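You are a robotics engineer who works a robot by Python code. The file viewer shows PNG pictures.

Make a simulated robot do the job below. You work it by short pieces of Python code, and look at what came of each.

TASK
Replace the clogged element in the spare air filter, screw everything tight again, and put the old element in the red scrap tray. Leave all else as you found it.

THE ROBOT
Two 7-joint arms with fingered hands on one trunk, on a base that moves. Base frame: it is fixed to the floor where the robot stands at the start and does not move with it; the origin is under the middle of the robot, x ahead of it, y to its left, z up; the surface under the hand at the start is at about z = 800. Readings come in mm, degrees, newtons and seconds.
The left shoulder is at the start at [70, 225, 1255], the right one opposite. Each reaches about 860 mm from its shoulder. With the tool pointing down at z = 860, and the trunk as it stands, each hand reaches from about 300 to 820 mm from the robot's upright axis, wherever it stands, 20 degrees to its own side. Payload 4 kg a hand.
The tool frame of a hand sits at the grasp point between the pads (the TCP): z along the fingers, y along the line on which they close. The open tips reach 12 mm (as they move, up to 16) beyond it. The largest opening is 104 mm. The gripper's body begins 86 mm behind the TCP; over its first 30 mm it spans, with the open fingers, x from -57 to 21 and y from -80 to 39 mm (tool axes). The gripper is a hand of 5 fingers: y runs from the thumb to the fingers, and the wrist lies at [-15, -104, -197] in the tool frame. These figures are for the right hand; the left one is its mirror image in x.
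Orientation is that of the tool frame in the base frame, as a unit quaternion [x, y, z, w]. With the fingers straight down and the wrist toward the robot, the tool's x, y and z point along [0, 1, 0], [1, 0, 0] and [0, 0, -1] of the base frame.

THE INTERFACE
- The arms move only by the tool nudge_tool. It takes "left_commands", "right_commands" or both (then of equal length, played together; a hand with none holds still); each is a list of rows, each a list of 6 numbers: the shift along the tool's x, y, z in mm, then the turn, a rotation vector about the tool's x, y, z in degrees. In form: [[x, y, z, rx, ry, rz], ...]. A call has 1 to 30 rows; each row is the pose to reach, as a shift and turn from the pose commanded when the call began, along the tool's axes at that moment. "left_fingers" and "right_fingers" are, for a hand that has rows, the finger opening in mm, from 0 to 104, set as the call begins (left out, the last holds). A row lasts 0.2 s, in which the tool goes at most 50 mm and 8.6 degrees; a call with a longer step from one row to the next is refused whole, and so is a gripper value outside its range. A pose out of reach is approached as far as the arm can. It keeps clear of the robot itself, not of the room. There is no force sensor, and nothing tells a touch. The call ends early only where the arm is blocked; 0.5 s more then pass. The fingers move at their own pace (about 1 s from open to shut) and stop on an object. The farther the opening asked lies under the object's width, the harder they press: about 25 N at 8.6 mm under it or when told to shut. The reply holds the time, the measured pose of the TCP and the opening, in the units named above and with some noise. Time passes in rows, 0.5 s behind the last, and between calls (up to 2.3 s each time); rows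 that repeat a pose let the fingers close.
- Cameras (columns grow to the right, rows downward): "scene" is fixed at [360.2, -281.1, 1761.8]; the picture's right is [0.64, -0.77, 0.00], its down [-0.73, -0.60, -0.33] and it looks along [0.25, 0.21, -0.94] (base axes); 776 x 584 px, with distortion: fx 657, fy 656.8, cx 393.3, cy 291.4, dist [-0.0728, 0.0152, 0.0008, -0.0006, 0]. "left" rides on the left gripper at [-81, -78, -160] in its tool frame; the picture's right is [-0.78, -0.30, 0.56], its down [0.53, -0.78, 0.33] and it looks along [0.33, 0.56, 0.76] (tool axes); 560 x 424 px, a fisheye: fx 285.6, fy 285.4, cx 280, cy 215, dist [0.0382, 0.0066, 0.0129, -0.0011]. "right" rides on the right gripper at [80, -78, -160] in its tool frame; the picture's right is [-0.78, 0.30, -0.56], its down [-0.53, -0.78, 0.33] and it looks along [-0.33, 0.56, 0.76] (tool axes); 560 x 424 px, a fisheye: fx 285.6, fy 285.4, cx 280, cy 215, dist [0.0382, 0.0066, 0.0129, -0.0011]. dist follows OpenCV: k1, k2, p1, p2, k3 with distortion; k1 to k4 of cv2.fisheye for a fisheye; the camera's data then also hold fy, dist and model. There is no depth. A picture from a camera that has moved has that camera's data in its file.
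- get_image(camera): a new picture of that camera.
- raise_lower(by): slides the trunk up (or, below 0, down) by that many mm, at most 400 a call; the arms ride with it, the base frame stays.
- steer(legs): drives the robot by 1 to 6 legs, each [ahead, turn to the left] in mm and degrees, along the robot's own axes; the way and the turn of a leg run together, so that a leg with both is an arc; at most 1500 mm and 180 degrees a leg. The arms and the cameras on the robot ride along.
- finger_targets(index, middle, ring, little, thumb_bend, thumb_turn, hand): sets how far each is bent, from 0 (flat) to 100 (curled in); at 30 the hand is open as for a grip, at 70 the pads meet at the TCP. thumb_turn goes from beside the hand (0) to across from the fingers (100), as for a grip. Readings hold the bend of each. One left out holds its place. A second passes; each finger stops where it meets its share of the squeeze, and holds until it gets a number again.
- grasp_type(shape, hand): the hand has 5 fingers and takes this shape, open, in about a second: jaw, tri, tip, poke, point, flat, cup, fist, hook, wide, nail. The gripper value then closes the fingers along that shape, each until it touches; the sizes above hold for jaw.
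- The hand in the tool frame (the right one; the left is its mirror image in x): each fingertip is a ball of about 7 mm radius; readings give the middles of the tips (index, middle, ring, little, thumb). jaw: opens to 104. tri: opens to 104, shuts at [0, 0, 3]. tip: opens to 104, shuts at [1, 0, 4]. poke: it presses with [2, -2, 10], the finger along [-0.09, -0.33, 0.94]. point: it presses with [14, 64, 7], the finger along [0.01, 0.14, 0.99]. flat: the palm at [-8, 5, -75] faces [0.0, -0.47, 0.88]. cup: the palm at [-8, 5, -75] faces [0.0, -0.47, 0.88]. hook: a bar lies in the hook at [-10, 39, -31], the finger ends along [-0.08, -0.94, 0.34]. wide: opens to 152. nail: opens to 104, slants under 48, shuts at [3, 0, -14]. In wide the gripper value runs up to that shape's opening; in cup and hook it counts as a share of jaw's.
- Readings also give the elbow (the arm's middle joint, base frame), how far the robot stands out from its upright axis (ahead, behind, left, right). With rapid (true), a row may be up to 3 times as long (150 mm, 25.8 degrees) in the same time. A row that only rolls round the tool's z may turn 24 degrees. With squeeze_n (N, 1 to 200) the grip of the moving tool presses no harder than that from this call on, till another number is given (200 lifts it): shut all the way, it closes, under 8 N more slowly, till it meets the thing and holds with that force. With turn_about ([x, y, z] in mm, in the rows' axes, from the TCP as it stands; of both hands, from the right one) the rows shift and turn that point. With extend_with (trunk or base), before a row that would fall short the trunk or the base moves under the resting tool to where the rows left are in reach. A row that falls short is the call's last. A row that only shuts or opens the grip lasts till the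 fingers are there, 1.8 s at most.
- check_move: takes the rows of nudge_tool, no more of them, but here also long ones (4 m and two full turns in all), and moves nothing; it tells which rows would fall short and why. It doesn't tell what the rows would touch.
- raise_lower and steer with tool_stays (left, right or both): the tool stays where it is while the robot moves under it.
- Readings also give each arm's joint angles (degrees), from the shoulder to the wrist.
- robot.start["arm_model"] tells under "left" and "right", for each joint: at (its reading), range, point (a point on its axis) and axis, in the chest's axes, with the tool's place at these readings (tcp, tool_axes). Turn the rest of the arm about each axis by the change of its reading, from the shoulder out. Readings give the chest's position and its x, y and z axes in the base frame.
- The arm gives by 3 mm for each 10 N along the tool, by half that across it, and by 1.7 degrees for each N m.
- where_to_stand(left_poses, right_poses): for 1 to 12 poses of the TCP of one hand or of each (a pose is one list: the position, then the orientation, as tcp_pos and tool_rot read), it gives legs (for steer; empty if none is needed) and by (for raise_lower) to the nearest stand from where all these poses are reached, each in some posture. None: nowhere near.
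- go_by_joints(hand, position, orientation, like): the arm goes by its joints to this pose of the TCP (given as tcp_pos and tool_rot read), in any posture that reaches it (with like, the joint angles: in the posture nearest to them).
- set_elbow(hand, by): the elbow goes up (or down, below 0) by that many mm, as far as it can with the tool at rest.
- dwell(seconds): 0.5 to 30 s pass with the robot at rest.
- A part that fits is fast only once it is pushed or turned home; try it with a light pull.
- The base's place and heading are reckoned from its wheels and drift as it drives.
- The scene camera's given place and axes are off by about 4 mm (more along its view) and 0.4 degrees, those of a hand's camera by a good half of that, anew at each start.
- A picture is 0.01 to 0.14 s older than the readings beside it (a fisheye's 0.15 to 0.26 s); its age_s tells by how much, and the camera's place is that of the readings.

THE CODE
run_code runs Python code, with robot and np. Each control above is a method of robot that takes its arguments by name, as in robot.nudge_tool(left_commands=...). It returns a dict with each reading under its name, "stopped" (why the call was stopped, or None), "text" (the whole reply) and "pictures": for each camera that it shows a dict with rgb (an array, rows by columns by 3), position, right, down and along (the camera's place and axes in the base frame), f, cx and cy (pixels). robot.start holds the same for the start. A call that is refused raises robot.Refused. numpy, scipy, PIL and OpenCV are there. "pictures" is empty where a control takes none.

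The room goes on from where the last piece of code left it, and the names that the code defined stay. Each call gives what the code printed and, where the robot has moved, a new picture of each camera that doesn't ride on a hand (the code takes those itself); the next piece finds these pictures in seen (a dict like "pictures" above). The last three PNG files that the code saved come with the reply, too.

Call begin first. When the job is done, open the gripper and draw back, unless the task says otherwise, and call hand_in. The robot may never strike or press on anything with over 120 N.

Request:
begin()

```text
The code runs in /workdir/runs/start0.
time_s: 0.0
left_tcp_pos: [585.0, 173.3, 1125.6]
left_tool_rot: [0.707, 0.708, 0.0, 0.0]
left_opening: 104.1
left_shape: jaw
left_bend: [30.0, 30.0, 30.0, 30.0, 30.0, 97.0]
left_fingertips: [[-5.6, 58.2, 3.0], [11.3, 58.5, 3.8], [27.6, 60.4, 0.1], [43.9, 57.1, -18.2], [0.1, -58.9, 1.8]]
left_joint angles: [52.6, 16.0, -20.5, 105.9, 22.1, -114.0, 25.9]
left_elbow: [334.5, 307.3, 1075.5]
right_tcp_pos: [491.4, -245.5, 1092.5]
right_tool_rot: [0.707, 0.708, 0.001, -0.001]
right_opening: 103.5
right_shape: jaw
right_bend: [30.0, 30.0, 30.0, 30.0, 30.0, 97.0]
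right_fingertips: [[5.5, 58.6, 3.1], [-11.1, 59.0, 4.2], [-28.2, 58.7, -0.2], [-43.7, 57.1, -19.5], [-0.3, -59.4, 1.8]]
right_joint angles: [37.6, 33.0, -12.6, 127.3, 36.1, -115.0, 31.7]
right_elbow: [255.7, -398.8, 1046.9]
trunk travel left (down, up): [-750.0, 190.0]
robot x, y, heading: [1.5, -0.7, -0.3]
stands out: [661.0, 270.0, 377.0, 476.0]
chest position: [0.8, 0.4, 1254.4]
chest axes: [[1.0, 0.0, -0.0002], [0.0, 1.0, 0.0], [0.0002, 0.0, 1.0]]
at 0 s; pictures: scene
```

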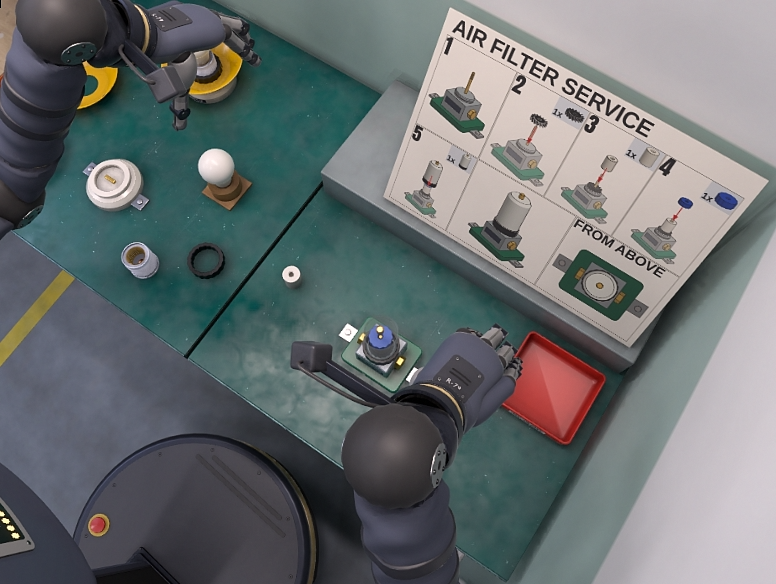

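```python
from PIL import Image
import cv2
print(robot.start.keys())
print(robot.start['arm_model'])
p=robot.start['pictures']['scene']
print({k:v for k,v in p.items() if k!='rgb'})
im=Image.fromarray(p['rgb'])
im.crop((380,0,776,360)).resize((1584,1440),Image.LANCZOS).save('poster.png')
im.crop((260,240,460,420)).resize((1200,1080),Image.LANCZOS).save('filt.png')
r=robot.get_image(camera='right')
print(r['text'])
Image.fromarray(r['pictures']['right']['rgb']).resize((1120,848),Image.LANCZOS).save('r.png')
```

```text
dict_keys(['stopped', 'text', 'time_s', 'left_tcp_pos', 'left_tool_rot', 'left_opening', 'left_shape', 'left_bend', 'left_fingertips', 'left_joint angles', 'left_elbow', 'right_tcp_pos', 'right_tool_rot', 'right_opening', 'right_shape', 'right_bend', 'right_fingertips', 'right_joint angles', 'right_elbow', 'trunk travel left (down, up)', 'robot x, y, heading', 'stands out', 'chest position', 'chest axes', 'pictures', 'arm_model'])
{'left': {'at': [52.61, 16.02, -20.49, 105.9, 22.06, -114.0, 25.92], 'range': [[-66.0, 170.0], [-23.0, 147.0], [-147.0, 147.0], [2.0, 144.0], [-164.0, 164.0], [-115.0, 115.0], [-172.0, 172.0]], 'point': [[69.8, 155.1, 0.1], [69.8, 225.1, 0.1], [145.4, 252.4, -57.7], [334.7, 309.4, -178.8], [393.8, 273.3, -105.0], [480.5, 189.1, 67.8], [513.6, 189.1, 23.8]], 'axis': [[0.0, -1.0, 0.0], [0.6071, 0.0, 0.7947], [-0.7638, -0.276, 0.5835], [-0.007, -0.9003, -0.4351], [-0.4115, 0.3992, -0.8193], [-0.3489, -0.8995, -0.263], [-0.6018, -0.0001, 0.7987]], 'slides': [False, False, False, False, False, False, False], 'tcp': [585.0, 174.1, -129.5], 'tool_axes': [[-0.0003, 1.0, 0.0], [1.0, 0.0003, 0.0], [0.0, 0.0, -1.0]]}, 'right': {'at': [37.65, 33.03, -12.59, 127.29, 36.13, -114.99, 31.66], 'range': [[-66.0, 170.0], [-23.0, 147.0], [-147.0, 147.0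], [2.0, 144.0], [-164.0, 164.0], [-115.0, 115.0], [-172.0, 172.0]], 'point': [[69.8, -154.9, 0.1], [69.8, -224.9, 0.1], [120.5, -278.9, -65.6], [255.7, -401.2, -208.9], [310.0, -360.5, -133.8], [386.3, -260.2, 35.1], [419.4, -260.2, -8.8]], 'axis': [[0.0, -1.0, 0.0], [-0.7917, 0.0, -0.6109], [0.5122, -0.5451, -0.6637], [-0.1525, -0.8182, 0.5544], [0.3621, 0.4757, 0.8016], [0.4191, -0.8513, 0.3158], [0.6018, -0.0001, -0.7987]], 'slides': [False, False, False, False, False, False, False], 'tcp': [490.8, -245.2, -162.1], 'tool_axes': [[0.0001, 1.0, 0.0], [1.0, -0.0001, -0.0001], [-0.0001, 0.0, -1.0]]}}
{'position': array([ 360.2, -281.1, 1761.8]), 'right': array([ 0.6393, -0.7689,  0.    ]), 'down': array([-0.7264, -0.604 , -0.328 ]), 'along': array([ 0.2522,  0.2097, -0.9447]), 'f': 657.0, 'cx': 393.3, 'cy': 291.4, 'fy': 656.8, 'dist': array([-0.0728,  0.0152,  0.0008, -0.0006,  0.    ]), 'model': 'radial', 'age_s': 0.096}
taken
at 0 s; pictures: poster.png, filt.png, r.png
```

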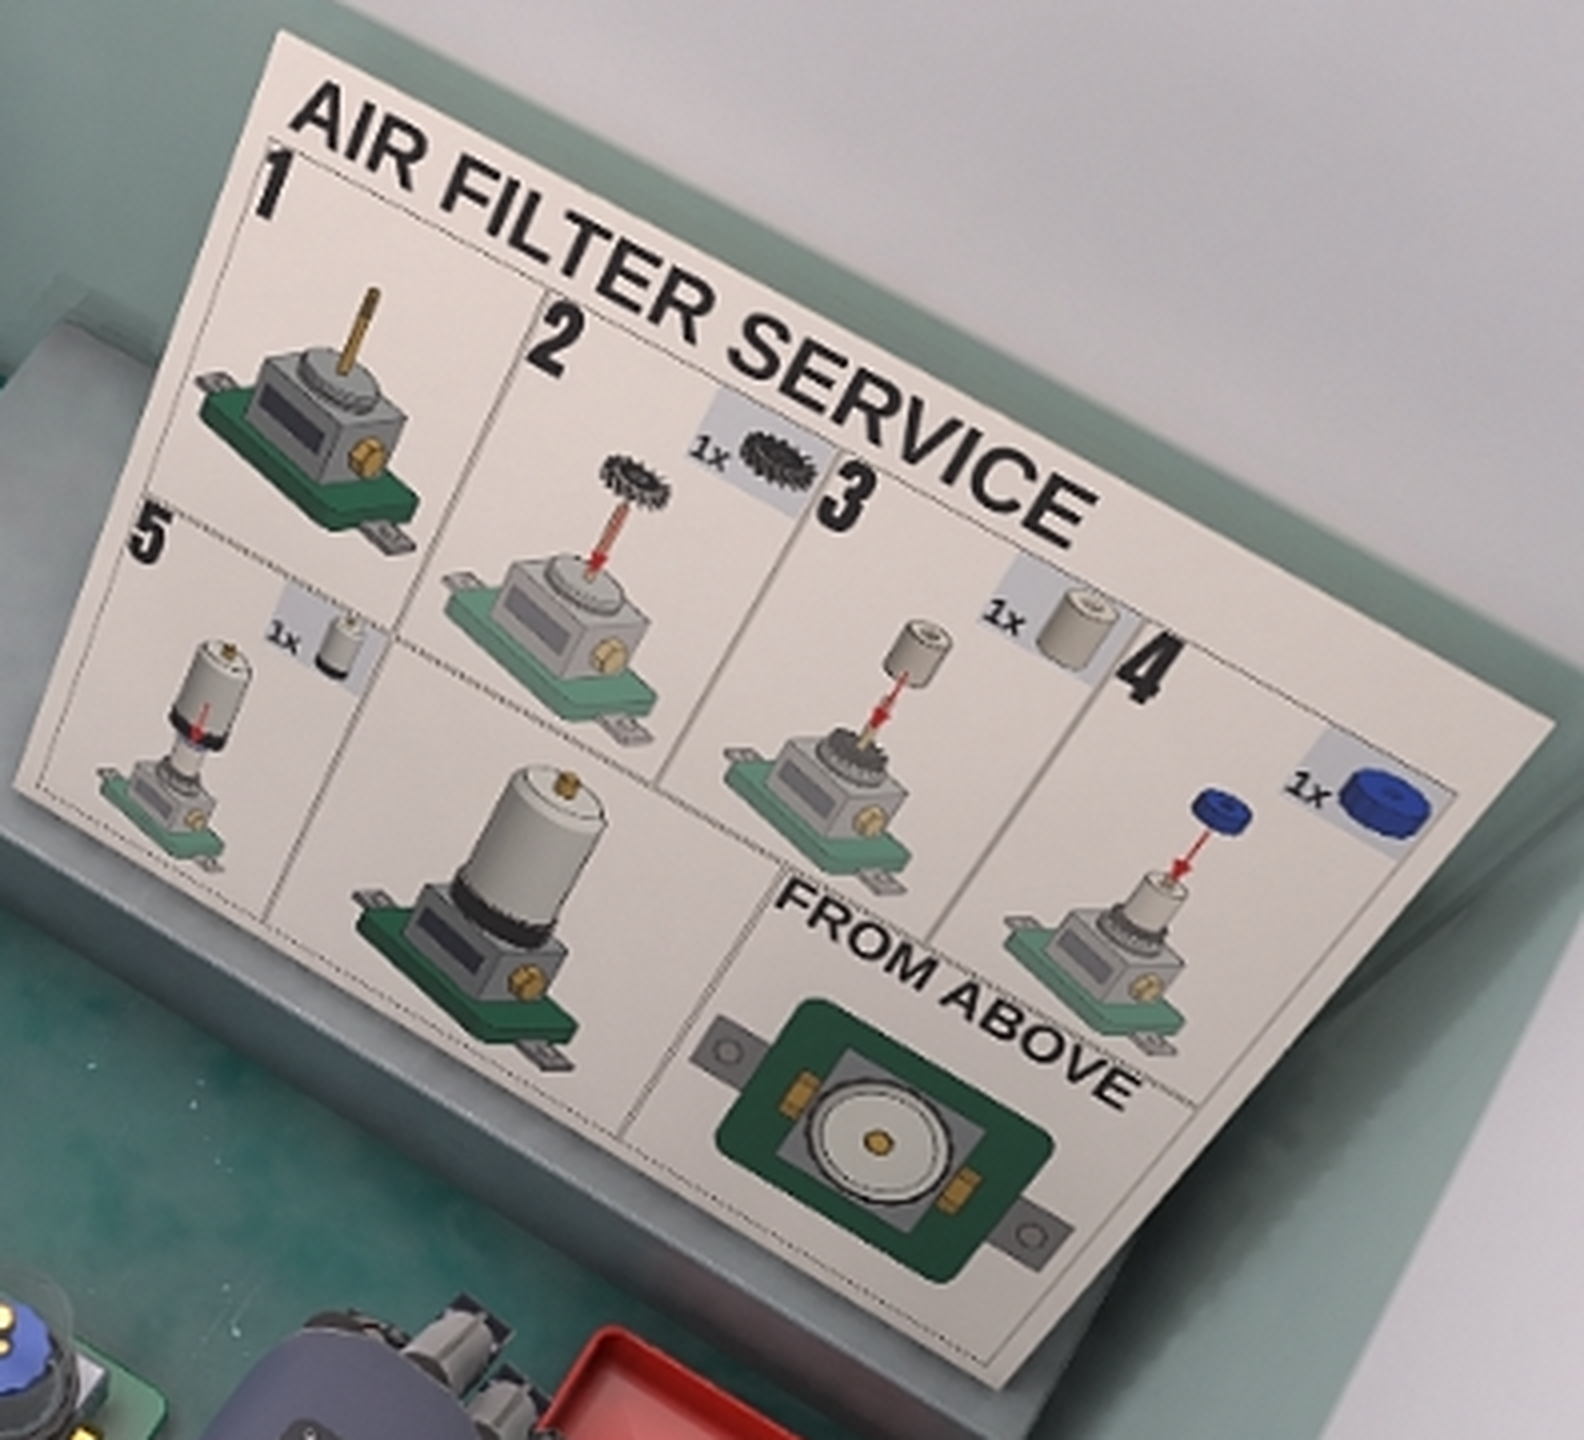

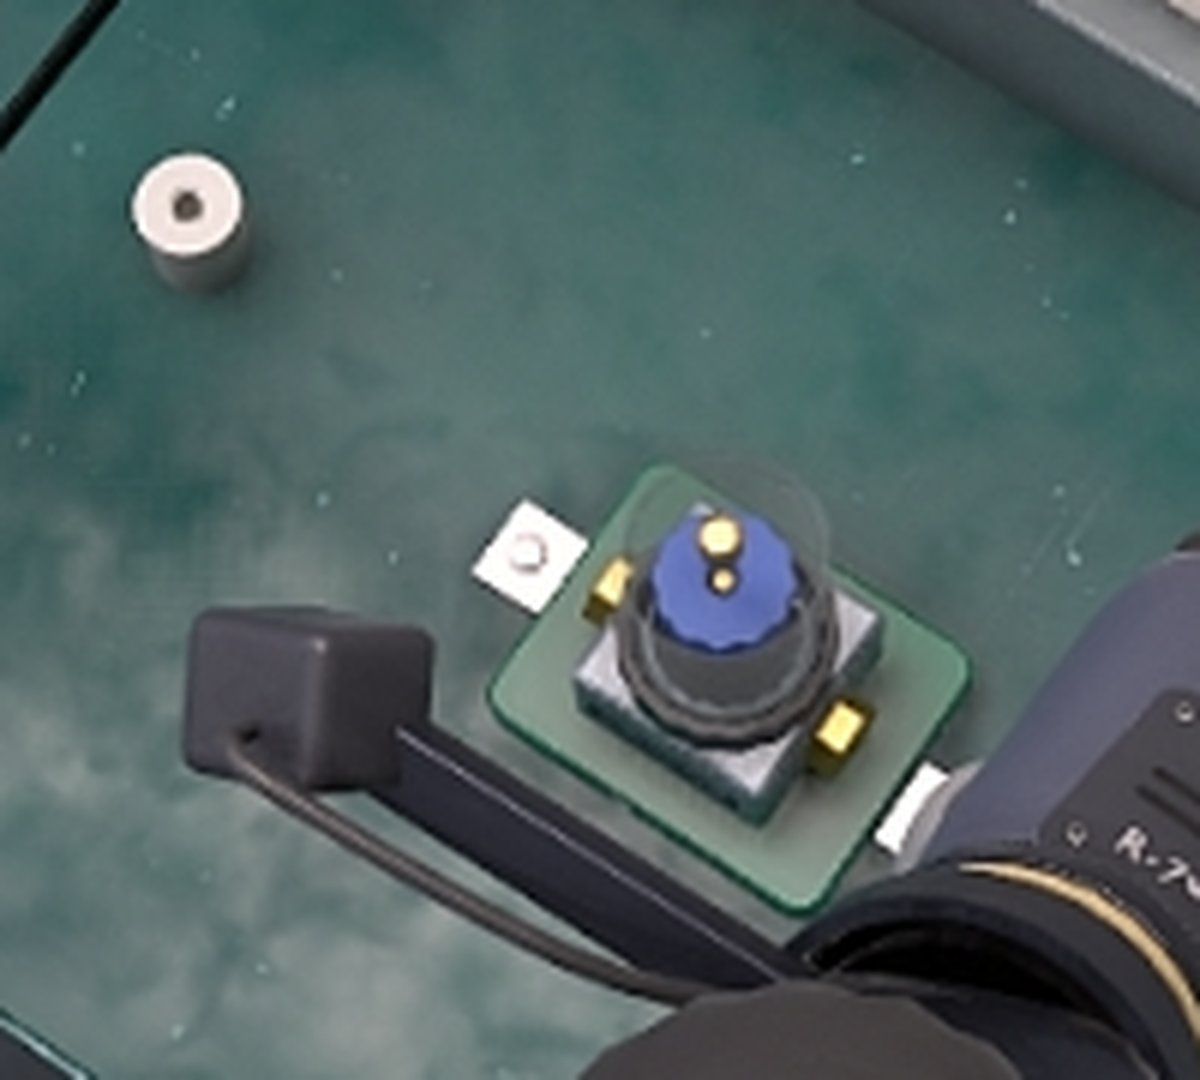

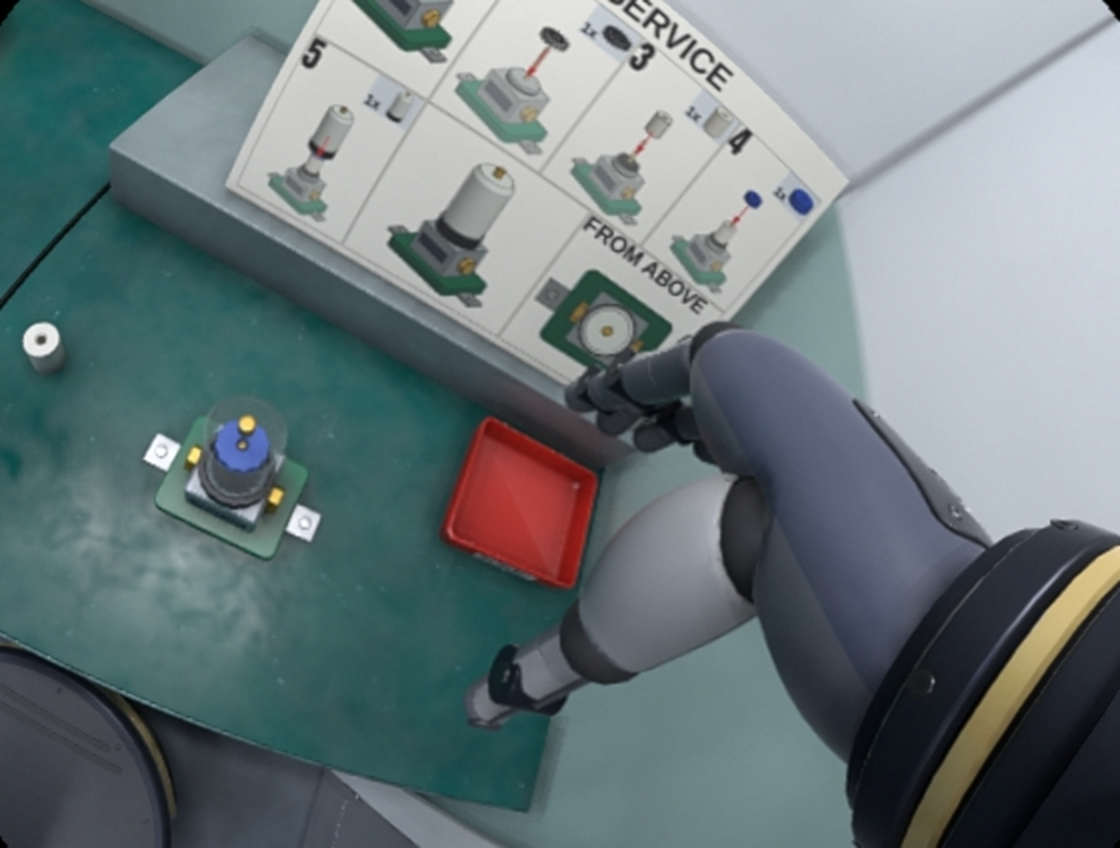

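```python
from scipy.spatial.transform import Rotation as Rot
from scipy.optimize import least_squares
np.set_printoptions(precision=2,suppress=True)
def KK(p): return np.array([[p['f'],0,p['cx']],[0,p.get('fy',p['f']),p['cy']],[0,0,1.]])
def CR(p): return np.array([p['right'],p['down'],p['along']],float)
def ray(p,u,v):
    pt=np.array([[[u,v]]],float)
    if p['model']=='radial': n=cv2.undistortPoints(pt,KK(p),np.array(p['dist'],float))[0,0]
    else: n=cv2.fisheye.undistortPoints(pt,KK(p),np.array(p['dist'],float))[0,0]
    d=CR(p).T@np.array([n[0],n[1],1]); return d/np.linalg.norm(d)
def proj(p,X):
    X=np.atleast_2d(np.array(X,float)); c=(X-p['position'])@CR(p).T
    if p['model']=='radial': uv,_=cv2.projectPoints(c,np.zeros(3),np.zeros(3),KK(p),np.array(p['dist'],float))
    else: uv,_=cv2.fisheye.projectPoints(c.reshape(-1,1,3),np.zeros(3),np.zeros(3),KK(p),np.array(p['dist'],float))
    return uv.reshape(-1,2)
def onz(p,u,v,z):
    d=ray(p,u,v); return p['position']+d*(z-p['position'][2])/d[2]
def tri(obs):
    A=np.zeros((3,3));b=np.zeros(3)
    for p,u,v in obs:
        d=ray(p,u,v);M=np.eye(3)-np.outer(d,d);A+=M;b+=M@p['position']
    X=np.linalg.solve(A,b)
    return X,[np.linalg.norm(np.cross(X-p['position'],ray(p,u,v))) for p,u,v in obs]
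S0=robot.start['pictures']['scene'];R0=r['pictures']['right']
print({k:v for k,v in R0.items() if k!='rgb'})
def sc(x,y): return (S0,260+(x+.5)/6-.5,240+(y+.5)/6-.5)
def rc(x,y): return (R0,(x+.5)/2-.5,(y+.5)/2-.5)
print('newel',tri([sc(187,205),rc(42,340)]))
print('bowltop',tri([sc(719,535),rc(247,425)]))
print('stud',tri([sc(722,580),rc(242,445)]))
print('bolt',tri([sc(527,552),rc(161,451)]))
for a,b in [((533,333),(489,418)),((606,376),(600,473)),((567,445),(573,588))]:
    print('tray',tri([(S0,)+a,rc(*b)]))
print(onz(S0,187,357,800),onz(S0,505,583,800),onz(S0,322,183,800),onz(S0,620,375,800))
l=robot.get_image(camera='left')
Image.fromarray(l['pictures']['left']['rgb']).resize((1120,848),Image.LANCZOS).save('l.png')
```

```text
{'position': array([ 412.1, -163.7, 1251.7]), 'right': array([ 0.3 , -0.78,  0.56]), 'down': array([-0.78, -0.53, -0.33]), 'along': array([ 0.56, -0.33, -0.76]), 'f': 285.6, 'cx': 280.0, 'cy': 215.0, 'fy': 285.4, 'dist': array([ 0.04,  0.01,  0.01, -0.  ]), 'model': 'fisheye', 'age_s': 0.236}
newel (array([537.83,  81.58, 783.99]), [np.float64(2.1313075139206967), np.float64(2.131307513920772)])
bowltop (array([ 530.85, -117.31,  919.88]), [np.float64(3.955506821333494), np.float64(3.955506821333512)])
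stud (array([ 529.47, -117.97,  887.18]), [np.float64(3.881135473608995), np.float64(3.8811354736090076)])
bolt (array([542.15, -30.95, 682.48]), [np.float64(3.1219359569822913), np.float64(3.1219359569823064)])
tray (array([ 688.94, -276.23,  828.84]), [np.float64(2.9518333543203656), np.float64(2.9518333543205086)])
tray (array([ 698.1 , -394.67,  843.51]), [np.float64(3.669175096695347), np.float64(3.669175096695064)])
tray (array([ 582.77, -406.49,  841.48]), [np.float64(3.964071770407769), np.float64(3.9640717704078194)])
[337.58 104.68 800.  ] [ 391.21 -453.21  800.  ] [687.39 143.82 800.  ] [ 732.27 -413.59  800.  ]
at 0 s; pictures: l.png
```

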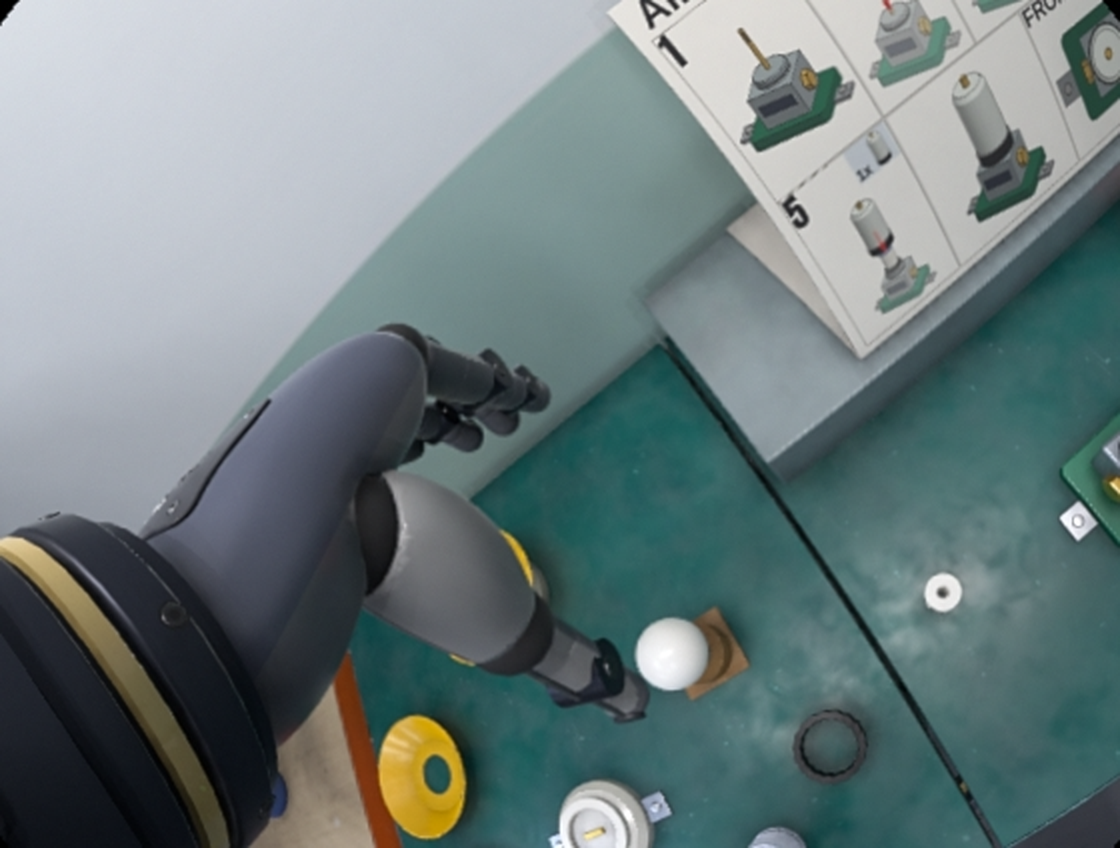

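```python
L0=l['pictures']['left']
def lc(x,y): return (L0,(x+.5)/2-.5,(y+.5)/2-.5)
print('newel',tri([sc(187,205),rc(42,340),lc(942,592)]))
print('bolt',tri([sc(527,552),rc(161,451),lc(1078,521)]))
RD=np.array([[0,1,0],[1,0,0],[0,0,-1.]]).T
def Rz(a): return Rot.from_euler('z',a,degrees=True).as_matrix()
def RY(yaw): return Rz(yaw)@RD
last=dict(robot.start)
def meas(h,r=None):
    r=r or last
    return np.array(r[h+'_tcp_pos'],float),Rot.from_quat(r[h+'_tool_rot']).as_matrix()
cmd={h:meas(h) for h in('left','right')}
def torow(h,P,R):
    p0,R0_=cmd[h]
    return list(R0_.T@(np.array(P,float)-p0))+list(Rot.from_matrix(R0_.T@R).as_rotvec(degrees=True))
def path(p0,R0_,P,R,step=30,astep=7):
    P=np.array(P,float)
    rv=Rot.from_matrix(R@R0_.T).as_rotvec()
    n=max(1,int(np.ceil(max(np.linalg.norm(P-p0)/step,np.degrees(np.linalg.norm(rv))/astep)-1e-6)))
    return [(p0+(P-p0)*t,Rot.from_rotvec(rv*t).as_matrix()@R0_) for t in np.arange(1,n+1)/n]
def yawof(R):
    return np.degrees(np.arctan2(R[1,1],R[0,1]))
def chk(h,poses):
    r=robot.check_move(**{h+'_commands':[[float(x) for x in torow(h,P,R)] for P,R in poses]})
    return r['text']
for h in('right','left'):
  for sg in(1,-1):
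    poses=[((530,-118,1000),RY(0)),((530,-118,890),RY(0))]+[((530,-118,890),RY(sg*a)) for a in range(15,180,15)]
    print(h,sg,chk(h,poses))
```

```text
newel (array([527.08,  58.95, 833.35]), [np.float64(4.597447536123485), np.float64(4.378930720150117), np.float64(1.4123888456042322)])
bolt (array([517.06, -60.86, 810.71]), [np.float64(4.747157662472524), np.float64(5.00692832465917), np.float64(0.854808240536379)])
right 1 every row is in reach
right fingertips at the last pose, as now bent (base frame): [[472.0, -109.0, 887.0], [476.0, -92.0, 886.0], [480.0, -76.0, 890.0], [486.0, -62.0, 909.0], [587.0, -134.0, 888.0]]
right -1 right hand would fall short: row 10, 11, 12, 13 (row 10: joint 6, 7 at its end (1 is at the shoulder); short by 1.0 mm and 4.0 degrees; another posture of the arm reaches the last pose; with extend_with the robot looks for a place from which the rows are in reach)
right fingertips at the last pose, as now bent (base frame): [[475.0, -139.0, 887.0], [470.0, -123.0, 886.0], [466.0, -106.0, 890.0], [464.0, -91.0, 909.0], [587.0, -103.0, 888.0]]
left 1 left hand would fall short: row 6, 7, 8, 9, 10, 11, 12, 13 (row 6: the arm would meet the robot's body; short by 0.0 mm and 7.0 degrees; no clear posture reaches the last pose from here; it does with the base 200.0 mm ahead and 0.0 to the left; it does with the tool turned by [-8.0, -29.0, 0.0] degrees about the base axes; with extend_with the robot looks for a place from which the rows are in reach)
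left fingertips at the last pose, as now bent (base frame): [[475.0, -96.0, 887.0], [470.0, -112.0, 886.0], [465.0, -129.0, 890.0], [464.0, -144.0, 909.0], [587.0, -132.0, 888.0]]
left -1 left hand would fall short: row 12, 13 (row 12: the arm is stretched; short by 0.0 mm and 11.0 degrees; no clear posture reaches the last pose from here; it does with the base 100.0 mm ahead and 0.0 to the left; it does with the tool turned by [-15.0, -26.0, 0.0] degrees about the base axes; with extend_with the robot looks for a place from which the rows are in reach)
left fingertips at the last pose, as now bent (base frame): [[472.0, -126.0, 887.0], [476.0, -143.0, 886.0], [479.0, -160.0, 890.0], [486.0, -173.0, 909.0], [587.0, -102.0, 888.0]]
at 0 s; pictures: scene
```

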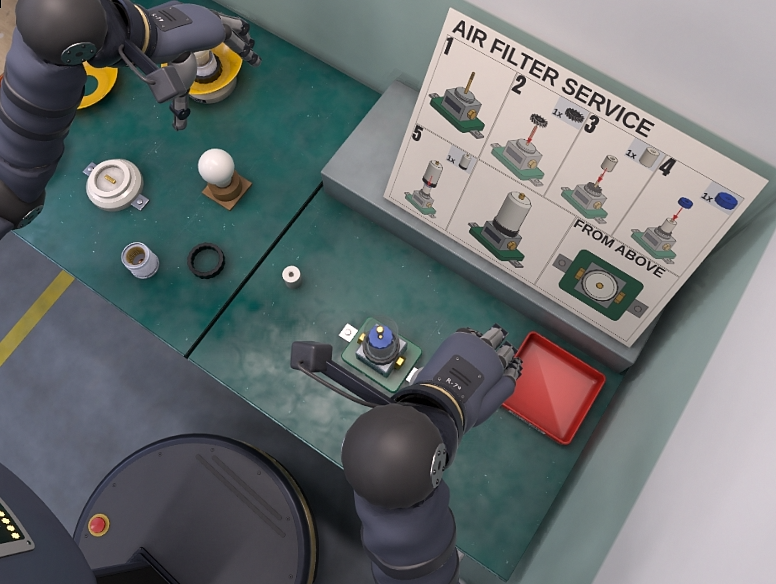

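```python
def upd(r):
    global last
    last=r
    return r
def play(h,poses,fingers=None,verbose=True,**kw):
    global last
    out=None
    for i in range(0,len(poses),30):
        ch=poses[i:i+30]
        a={h+'_commands':[[float(x) for x in torow(h,P,R)] for P,R in ch]}
        if fingers is not None: a[h+'_fingers']=float(fingers)
        a.update(kw)
        out=robot.nudge_tool(**a); last=out
        if out['stopped']:
            print('STOPPED',out['stopped']); print(out['text']); cmd[h]=meas(h); return out
        cmd[h]=(np.array(ch[-1][0],float),ch[-1][1])
    if verbose: st(h)
    return out
def st(h):
    p,R=meas(h)
    print(h,'t=%.1f'%last['time_s'],'pos',p,'err',p-cmd[h][0],'rerr',Rot.from_matrix(R@cmd[h][1].T).as_rotvec(degrees=True),'yaw %.1f'%yawof(R),'open',last[h+'_opening'],'bend',last[h+'_bend'])
def goto(h,P=None,R=None,fingers=None,step=30,astep=7,hold=0,**kw):
    p0,R0_=cmd[h]
    if P is None:P=p0
    if R is None:R=R0_
    ps=path(p0,R0_,P,R,step,astep)
    return play(h,ps+[ps[-1]]*hold,fingers,**kw)
PICS={}
def snap(cam,name=None,save=True,scale=2):
    r=robot.get_image(camera=cam); p=dict(r['pictures'][cam])
    if cam!='scene':
        p['tcp']=meas(cam); p['cmd']=cmd[cam]
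    if name:
        PICS[name]=p
        if save: Image.fromarray(p['rgb']).resize((p['rgb'].shape[1]*scale,p['rgb'].shape[0]*scale),Image.LANCZOS).save(name+'.png')
    return p
def crop(p,c,half,scale,name=None):
    u,v=int(round(c[0])),int(round(c[1]))
    im=Image.fromarray(p['rgb']).crop((u-half,v-half,u+half,v+half)).resize((2*half*scale,2*half*scale),Image.BICUBIC)
    if name: im.save(name+'.png'); print(name,'origin',(u-half,v-half),'scale',scale)
    return im
o=goto('right',(500,-170,1010),RY(0),hold=1)
print(o['text']); print(o['pictures'].keys())
a1=snap('right','a1')
goto('right',(520,-150,1000),RY(60),hold=1)
a2=snap('right','a2')
goto('right',(540,-130,1000),RY(110),hold=1)
a3=snap('right','a3')
```

```text
right t=1.4 pos [ 499.8 -171.  1011.1] err [-0.2 -1.   1.1] rerr [0.16 0.   0.08] yaw 0.1 open 103.9 bend [30.0, 30.0, 30.0, 30.0, 30.0, 97.0]
time_s: 1.4
left_tcp_pos: [585.1, 172.9, 1125.5]
left_tool_rot: [0.707, 0.708, 0.0, 0.0]
left_opening: 104.1
left_shape: jaw
left_bend: [30.0, 30.0, 30.0, 30.0, 30.0, 97.0]
left_fingertips: [[-5.6, 58.2, 3.0], [11.3, 58.5, 3.8], [27.6, 60.4, 0.1], [43.9, 57.1, -18.2], [0.1, -58.9, 1.8]]
left_joint angles: [52.6, 16.0, -20.5, 105.8, 22.1, -114.0, 25.9]
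left_elbow: [334.5, 307.3, 1075.5]
right_tcp_pos: [499.8, -171.0, 1011.1]
right_tool_rot: [0.707, 0.708, 0.001, -0.001]
right_opening: 103.9
right_shape: jaw
right_bend: [30.0, 30.0, 30.0, 30.0, 30.0, 97.0]
right_fingertips: [[5.5, 58.6, 3.1], [-11.1, 59.0, 4.2], [-28.2, 58.7, -0.2], [-43.7, 57.1, -19.5], [-0.3, -59.4, 1.8]]
right_joint angles: [35.7, 33.3, -33.9, 125.0, 26.9, -102.3, 45.5]
right_elbow: [248.4, -393.7, 1035.4]
right joints allow a turn about the tool's z of: [20.0, -230.0]
trunk travel left (down, up): [-750.0, 190.0]
robot x, y, heading: [1.5, -0.7, -0.3]
stands out: [662.0, 270.0, 377.0, 474.0]
chest position: [0.7, 0.1, 1254.4]
chest axes: [[1.0, 0.0, -0.0001], [0.0, 1.0, 0.0004], [0.0001, -0.0004, 1.0]]
dict_keys([])
right t=3.6 pos [ 520.5 -150.5  998.9] err [ 0.5 -0.5 -1.1] rerr [-0.36 -0.02  0.2 ] yaw 60.2 open 103.9 bend [30.0, 30.0, 30.0, 30.0, 30.0, 97.0]
right t=5.8 pos [ 540.1 -131.2 1000.4] err [ 0.1 -1.2  0.4] rerr [ 0.   0.  -0.3] yaw 109.7 open 103.9 bend [30.0, 30.0, 30.0, 30.0, 30.0, 97.0]
at 6 s; pictures: scene, a1.png, a2.png, a3.png
```

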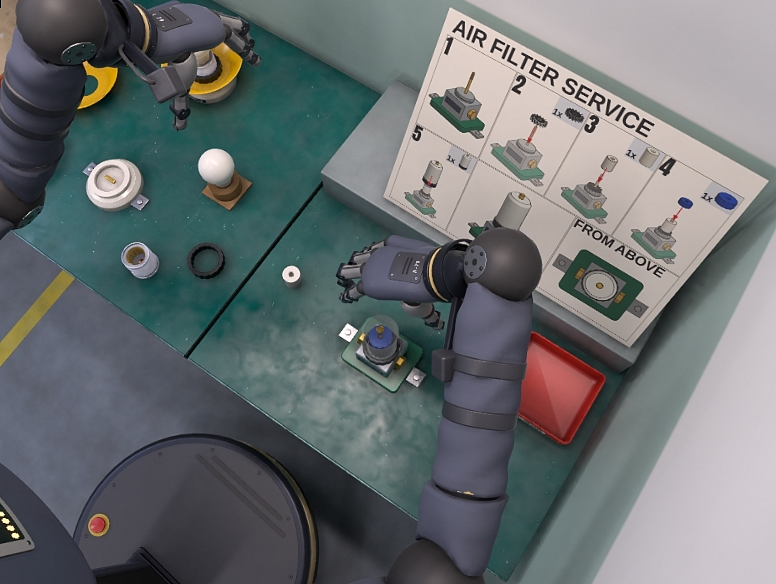

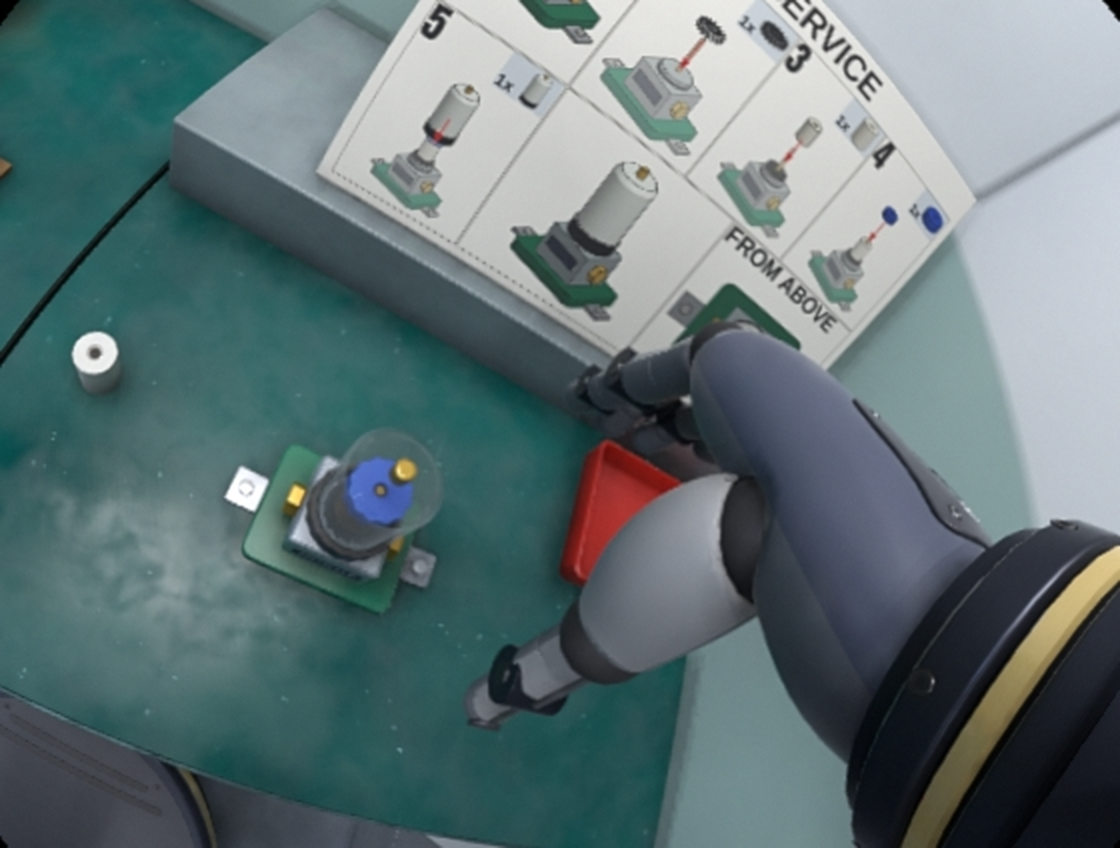

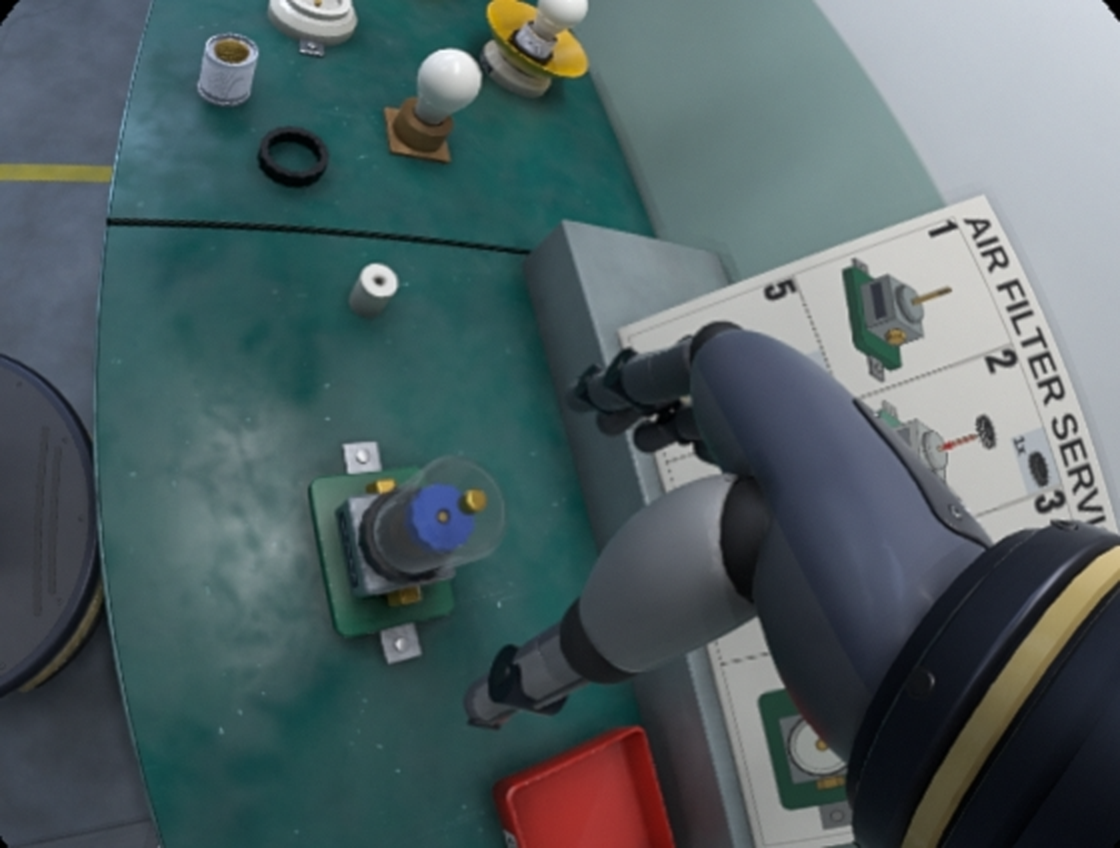

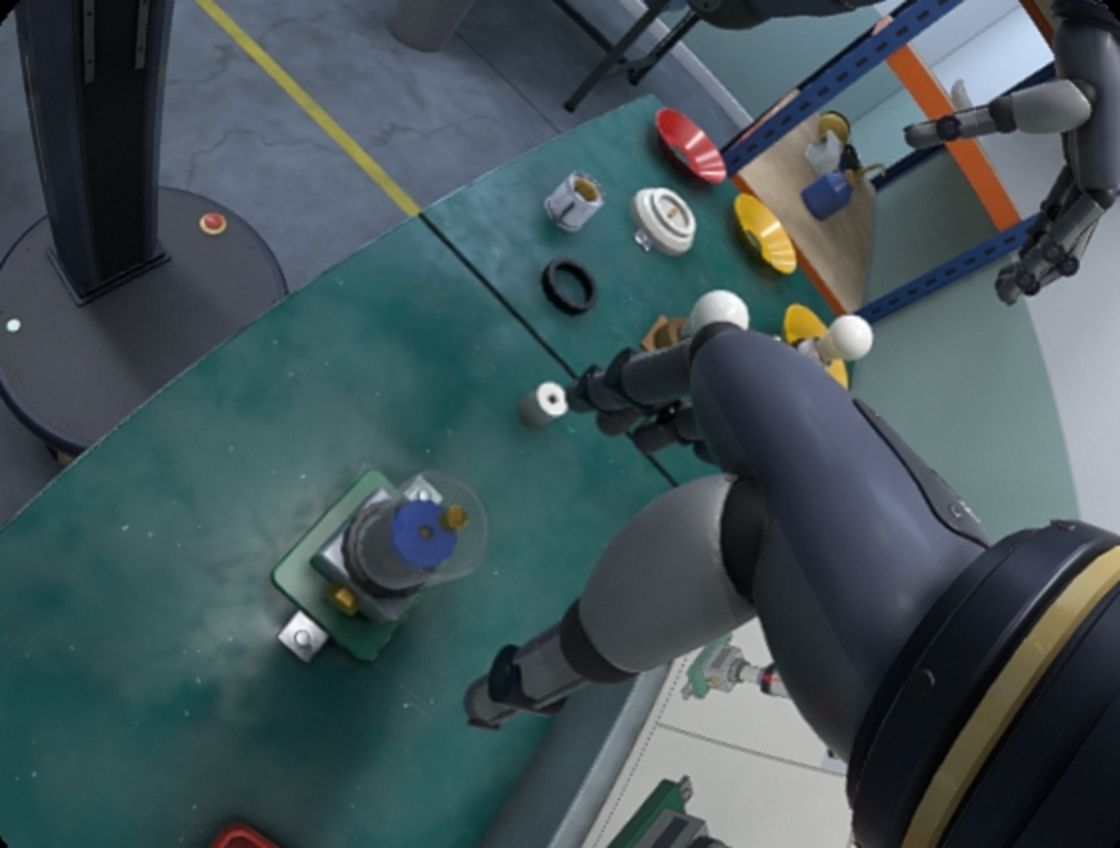

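```python
def Rax(ax,a): return Rot.from_euler(ax,a,degrees=True).as_matrix()
goto('right',(510,-230,1010),RY(0))
Rs=Rax('y',-50)@RY(0)
print(chk('right',[((530,-230,1000),Rs),((540,-230,900),Rs)]))
goto('right',(530,-230,1000),Rs)
goto('right',(540,-230,900),Rs,hold=1)
a4=snap('right','a4')
crop(a4,proj(a4,(525,-118,870))[0],90,6,'a4c')
print(last['text'])
```

```text
STOPPED stopped in row 9 (right hand): the arm was blocked; the commanded pose is now the measured one
time_s: 8.8
left_tcp_pos: [587.5, 172.0, 1125.0]
left_tool_rot: [0.706, 0.708, 0.0, -0.001]
left_opening: 104.1
left_shape: jaw
left_bend: [30.0, 30.0, 30.0, 30.0, 30.0, 97.0]
left_fingertips: [[-5.6, 58.2, 3.0], [11.3, 58.5, 3.8], [27.6, 60.4, 0.1], [43.9, 57.1, -18.2], [0.1, -58.9, 1.8]]
left_joint angles: [52.6, 15.9, -20.6, 105.9, 22.0, -114.0, 26.0]
left_elbow: [334.7, 308.5, 1075.2]
right_tcp_pos: [528.0, -173.9, 1004.4]
right_tool_rot: [0.257, 0.966, 0.003, -0.003]
right_opening: 103.9
right_shape: jaw
right_bend: [30.0, 30.0, 30.0, 30.0, 30.0, 97.0]
right_fingertips: [[5.5, 58.6, 3.1], [-11.1, 59.0, 4.2], [-28.2, 58.7, -0.2], [-43.7, 57.1, -19.5], [-0.3, -59.4, 1.8]]
right_joint angles: [38.6, 36.5, -25.8, 104.7, 68.4, -86.2, -21.5]
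right_elbow: [254.2, -413.9, 1055.4]
right joints allow a turn about the tool's z of: [90.0, -160.0]
trunk travel left (down, up): [-751.0, 189.0]
robot x, y, heading: [1.8, -0.7, -0.2]
stands out: [663.0, 270.0, 375.0, 495.0]
chest position: [1.9, -2.7, 1255.8]
chest axes: [[1.0, 0.002, -0.0016], [-0.002, 1.0, 0.0021], [0.0016, -0.0021, 1.0]]
stopped in row 9 (right hand): the arm was blocked; the commanded pose is now the measured one
every row is in reach
right fingertips at the last pose, as now bent (base frame): [[578.0, -222.0, 944.0], [579.0, -239.0, 944.0], [576.0, -256.0, 947.0], [560.0, -271.0, 958.0], [502.0, -228.0, 855.0]]
STOPPED stopped in row 5 (right hand): the arm was blocked; the commanded pose is now the measured one
time_s: 10.1
left_tcp_pos: [584.2, 176.7, 1125.4]
left_tool_rot: [0.706, 0.708, -0.001, 0.001]
left_opening: 104.1
left_shape: jaw
left_bend: [30.0, 30.0, 30.0, 30.0, 30.0, 97.0]
left_fingertips: [[-5.6, 58.2, 3.0], [11.3, 58.5, 3.8], [27.6, 60.4, 0.1], [43.9, 57.1, -18.2], [0.1, -58.9, 1.8]]
left_joint angles: [52.5, 16.0, -20.6, 105.9, 22.0, -113.9, 26.0]
left_elbow: [335.6, 311.2, 1075.9]
right_tcp_pos: [527.3, -184.6, 1004.2]
right_tool_rot: [0.378, 0.918, 0.088, 0.086]
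right_opening: 103.9
right_shape: jaw
right_bend: [30.0, 30.0, 30.0, 30.0, 30.0, 97.0]
right_fingertips: [[5.5, 58.6, 3.1], [-11.1, 59.0, 4.2], [-28.2, 58.7, -0.2], [-43.7, 57.1, -19.5], [-0.3, -59.4, 1.8]]
right_joint angles: [23.1, 40.5, -17.0, 117.4, 56.6, -69.7, -11.5]
right_elbow: [189.0, -430.6, 1029.0]
right joints allow a turn about the tool's z of: [110.0, -190.0]
trunk travel left (down, up): [-751.0, 189.0]
robot x, y, heading: [1.5, -0.7, -0.1]
stands out: [661.0, 270.0, 378.0, 513.0]
chest position: [0.3, 1.1, 1255.5]
chest axes: [[1.0, 0.0026, 0.0001], [-0.0026, 1.0, -0.0014], [-0.0001, 0.0014, 1.0]]
stopped in row 5 (right hand): the arm was blocked; the commanded pose is now the measured one
right t=12.7 pos [ 539.6 -231.3  901.8] err [-0.4 -1.3  1.8] rerr [ 0.15 -0.3   0.25] yaw 0.1 open 103.9 bend [30.0, 30.0, 30.0, 30.0, 30.0, 97.0]
a4c origin (5, 130) scale 6
time_s: 12.7
left_tcp_pos: [585.2, 174.6, 1124.9]
left_tool_rot: [0.706, 0.708, 0.0, 0.0]
left_opening: 104.1
left_shape: jaw
left_bend: [30.0, 30.0, 30.0, 30.0, 30.0, 97.0]
left_fingertips: [[-5.6, 58.2, 3.0], [11.3, 58.5, 3.8], [27.6, 60.4, 0.1], [43.9, 57.1, -18.2], [0.1, -58.9, 1.8]]
left_joint angles: [52.5, 16.0, -20.6, 105.9, 22.0, -113.9, 26.0]
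left_elbow: [335.6, 311.2, 1075.9]
right_tcp_pos: [539.6, -231.3, 901.8]
right_tool_rot: [0.639, 0.641, 0.302, 0.299]
right_opening: 103.9
right_shape: jaw
right_bend: [30.0, 30.0, 30.0, 30.0, 30.0, 97.0]
right_fingertips: [[5.5, 58.6, 3.1], [-11.1, 59.0, 4.2], [-28.2, 58.7, -0.2], [-43.7, 57.1, -19.5], [-0.3, -59.4, 1.8]]
right_joint angles: [-13.8, 3.1, 1.7, 110.3, 6.8, -9.4, -3.2]
right_elbow: [11.6, -245.3, 931.0]
right joints allow a turn about the tool's z of: [10.0, -80.0]
trunk travel left (down, up): [-751.0, 189.0]
robot x, y, heading: [1.6, -0.7, -0.1]
stands out: [662.0, 270.0, 377.0, 308.0]
chest position: [0.5, 0.5, 1255.9]
chest axes: [[1.0, 0.0027, -0.0001], [-0.0027, 1.0, -0.0001], [0.0001, 0.0001, 1.0]]
at 13 s; pictures: scene, a4.png, a4c.png
```

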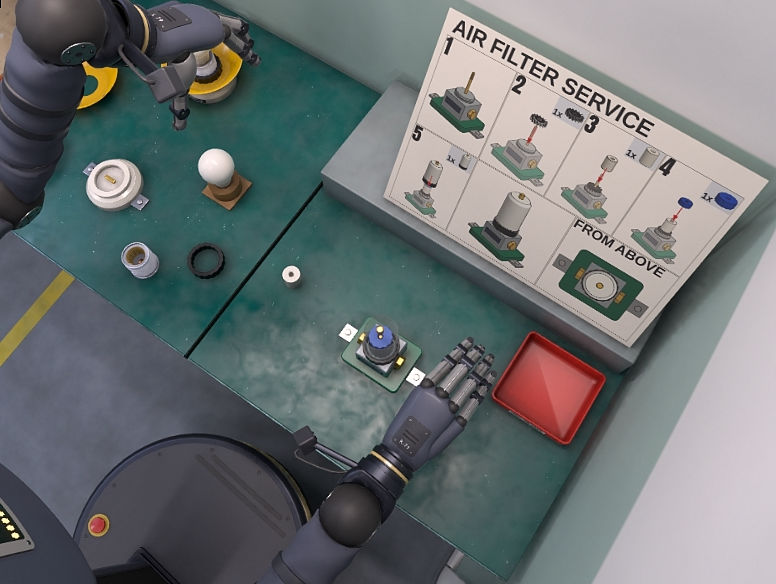

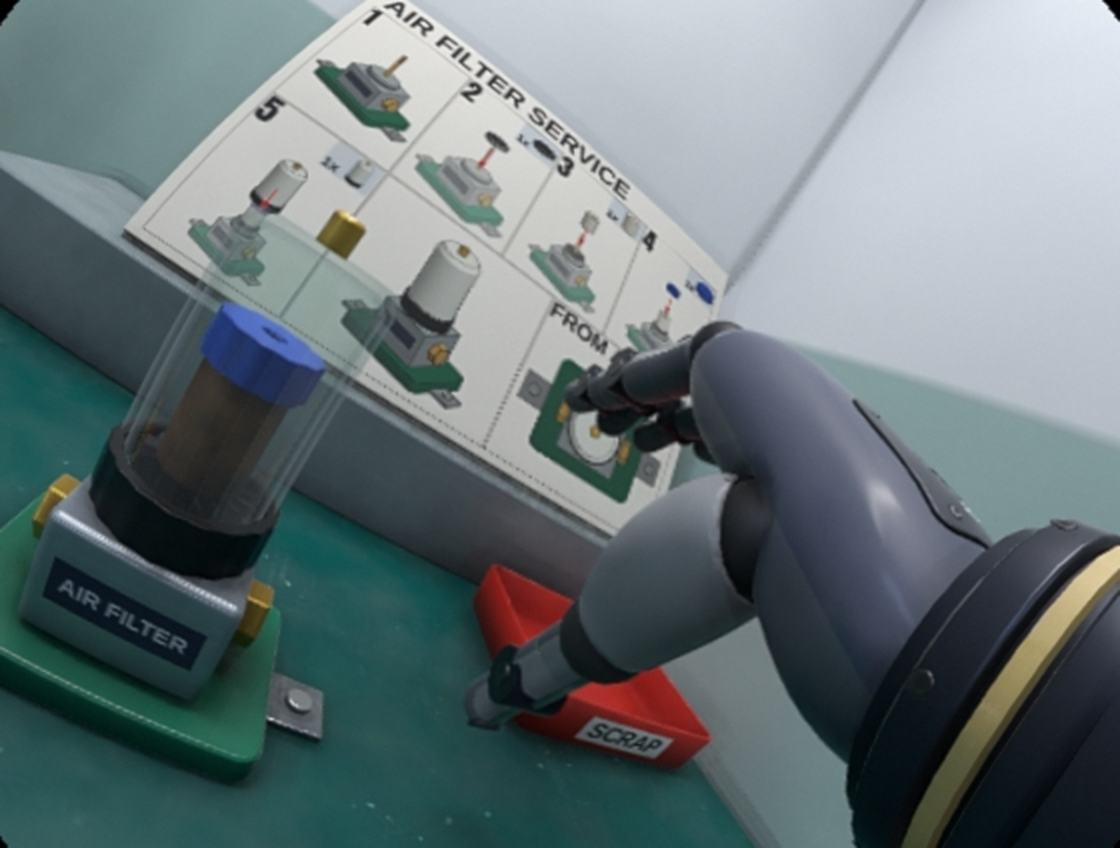

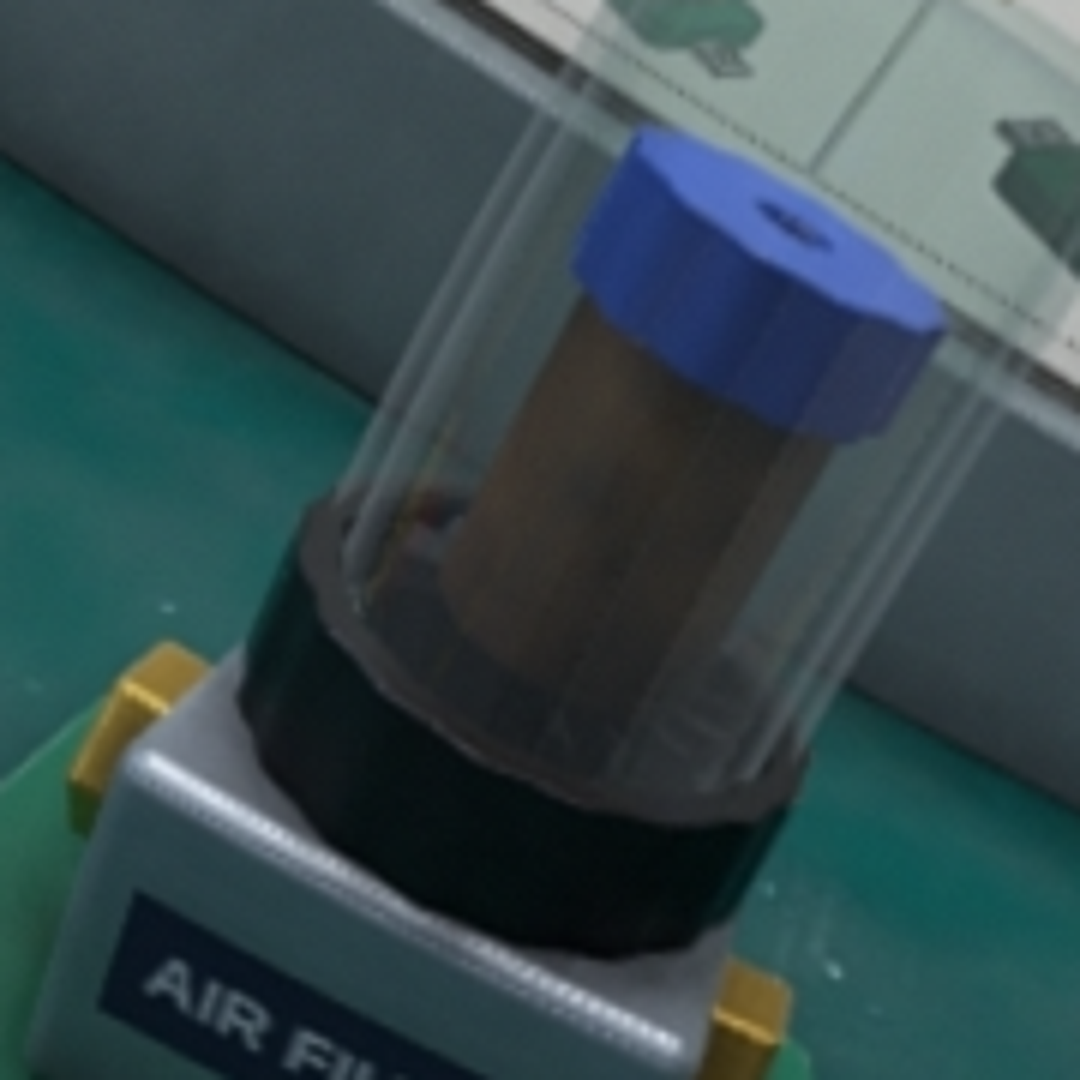

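```python
class Stop(Exception): pass
def play(h,poses,fingers=None,verbose=True,**kw):
    global last
    out=None
    for i in range(0,len(poses),30):
        ch=poses[i:i+30]
        a={h+'_commands':[[float(x) for x in torow(h,P,R)] for P,R in ch]}
        if fingers is not None: a[h+'_fingers']=float(fingers)
        a.update(kw)
        out=robot.nudge_tool(**a); last=out
        if out['stopped']:
            cmd[h]=meas(h); print(out['text']); raise Stop(out['stopped'])
        cmd[h]=(np.array(ch[-1][0],float),ch[-1][1])
    if verbose: st(h)
    return out
def st(h):
    p,R=meas(h)
    print(h,'t=%.1f'%last['time_s'],'pos',p,'err',p-cmd[h][0],'rerr',Rot.from_matrix(R@cmd[h][1].T).as_rotvec(degrees=True),'yaw %.1f'%yawof(R),'open',last[h+'_opening'],'bend',last[h+'_bend'],'elbow',last[h+'_elbow'],'out',last['stands out'][2:])
def h2(p,x,y): return (p,(x+.5)/2-.5,(y+.5)/2-.5)
S1=seen['scene']
# boundary line green/white on right wall: find in scene
g=S1['rgb'].astype(float)
pts=[]
for v in range(260,580,40):
    row=cv2.GaussianBlur(g,(0,0),1.2)[v,:,0]
    u0=int(776-(v-205)*196/378); lo=max(0,u0-25);hi=min(775,u0+25)
    u=lo+np.argmax(np.diff(row[lo:hi]))+.5; pts.append((u,v))
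print(pts)
n1=np.cross(ray(S1,*pts[0]),ray(S1,*pts[-1]))
for p,uv in [(a1,(965,290)),(a1,(1005,410)),(a1,(1030,510)),(a4,(800,345)),(a4,(1000,400)),(a4,(1110,437)),(R0,(850,280)),(R0,(864,390))]:
    d=ray(*h2(p,*uv)); t=n1@(S1['position']-p['position'])/(n1@d); print(p['position']+t*d)
```

```text
[(np.float64(759.5), 260), (np.float64(739.5), 300), (np.float64(719.5), 340), (np.float64(698.5), 380), (np.float64(678.5), 420), (np.float64(657.5), 460), (np.float64(636.5), 500), (np.float64(614.5), 540)]
[ 837.11 -424.12 1092.71]
[ 710.1  -435.88 1096.5 ]
[ 630.76 -443.27 1098.73]
[ 776.63 -429.13 1096.57]
[ 580.74 -448.49 1098.17]
[ 506.64 -456.17 1097.49]
[ 815.19 -423.82 1101.52]
[ 701.04 -435.8  1100.01]
at 13 s; pictures: none, as the robot has not moved
```

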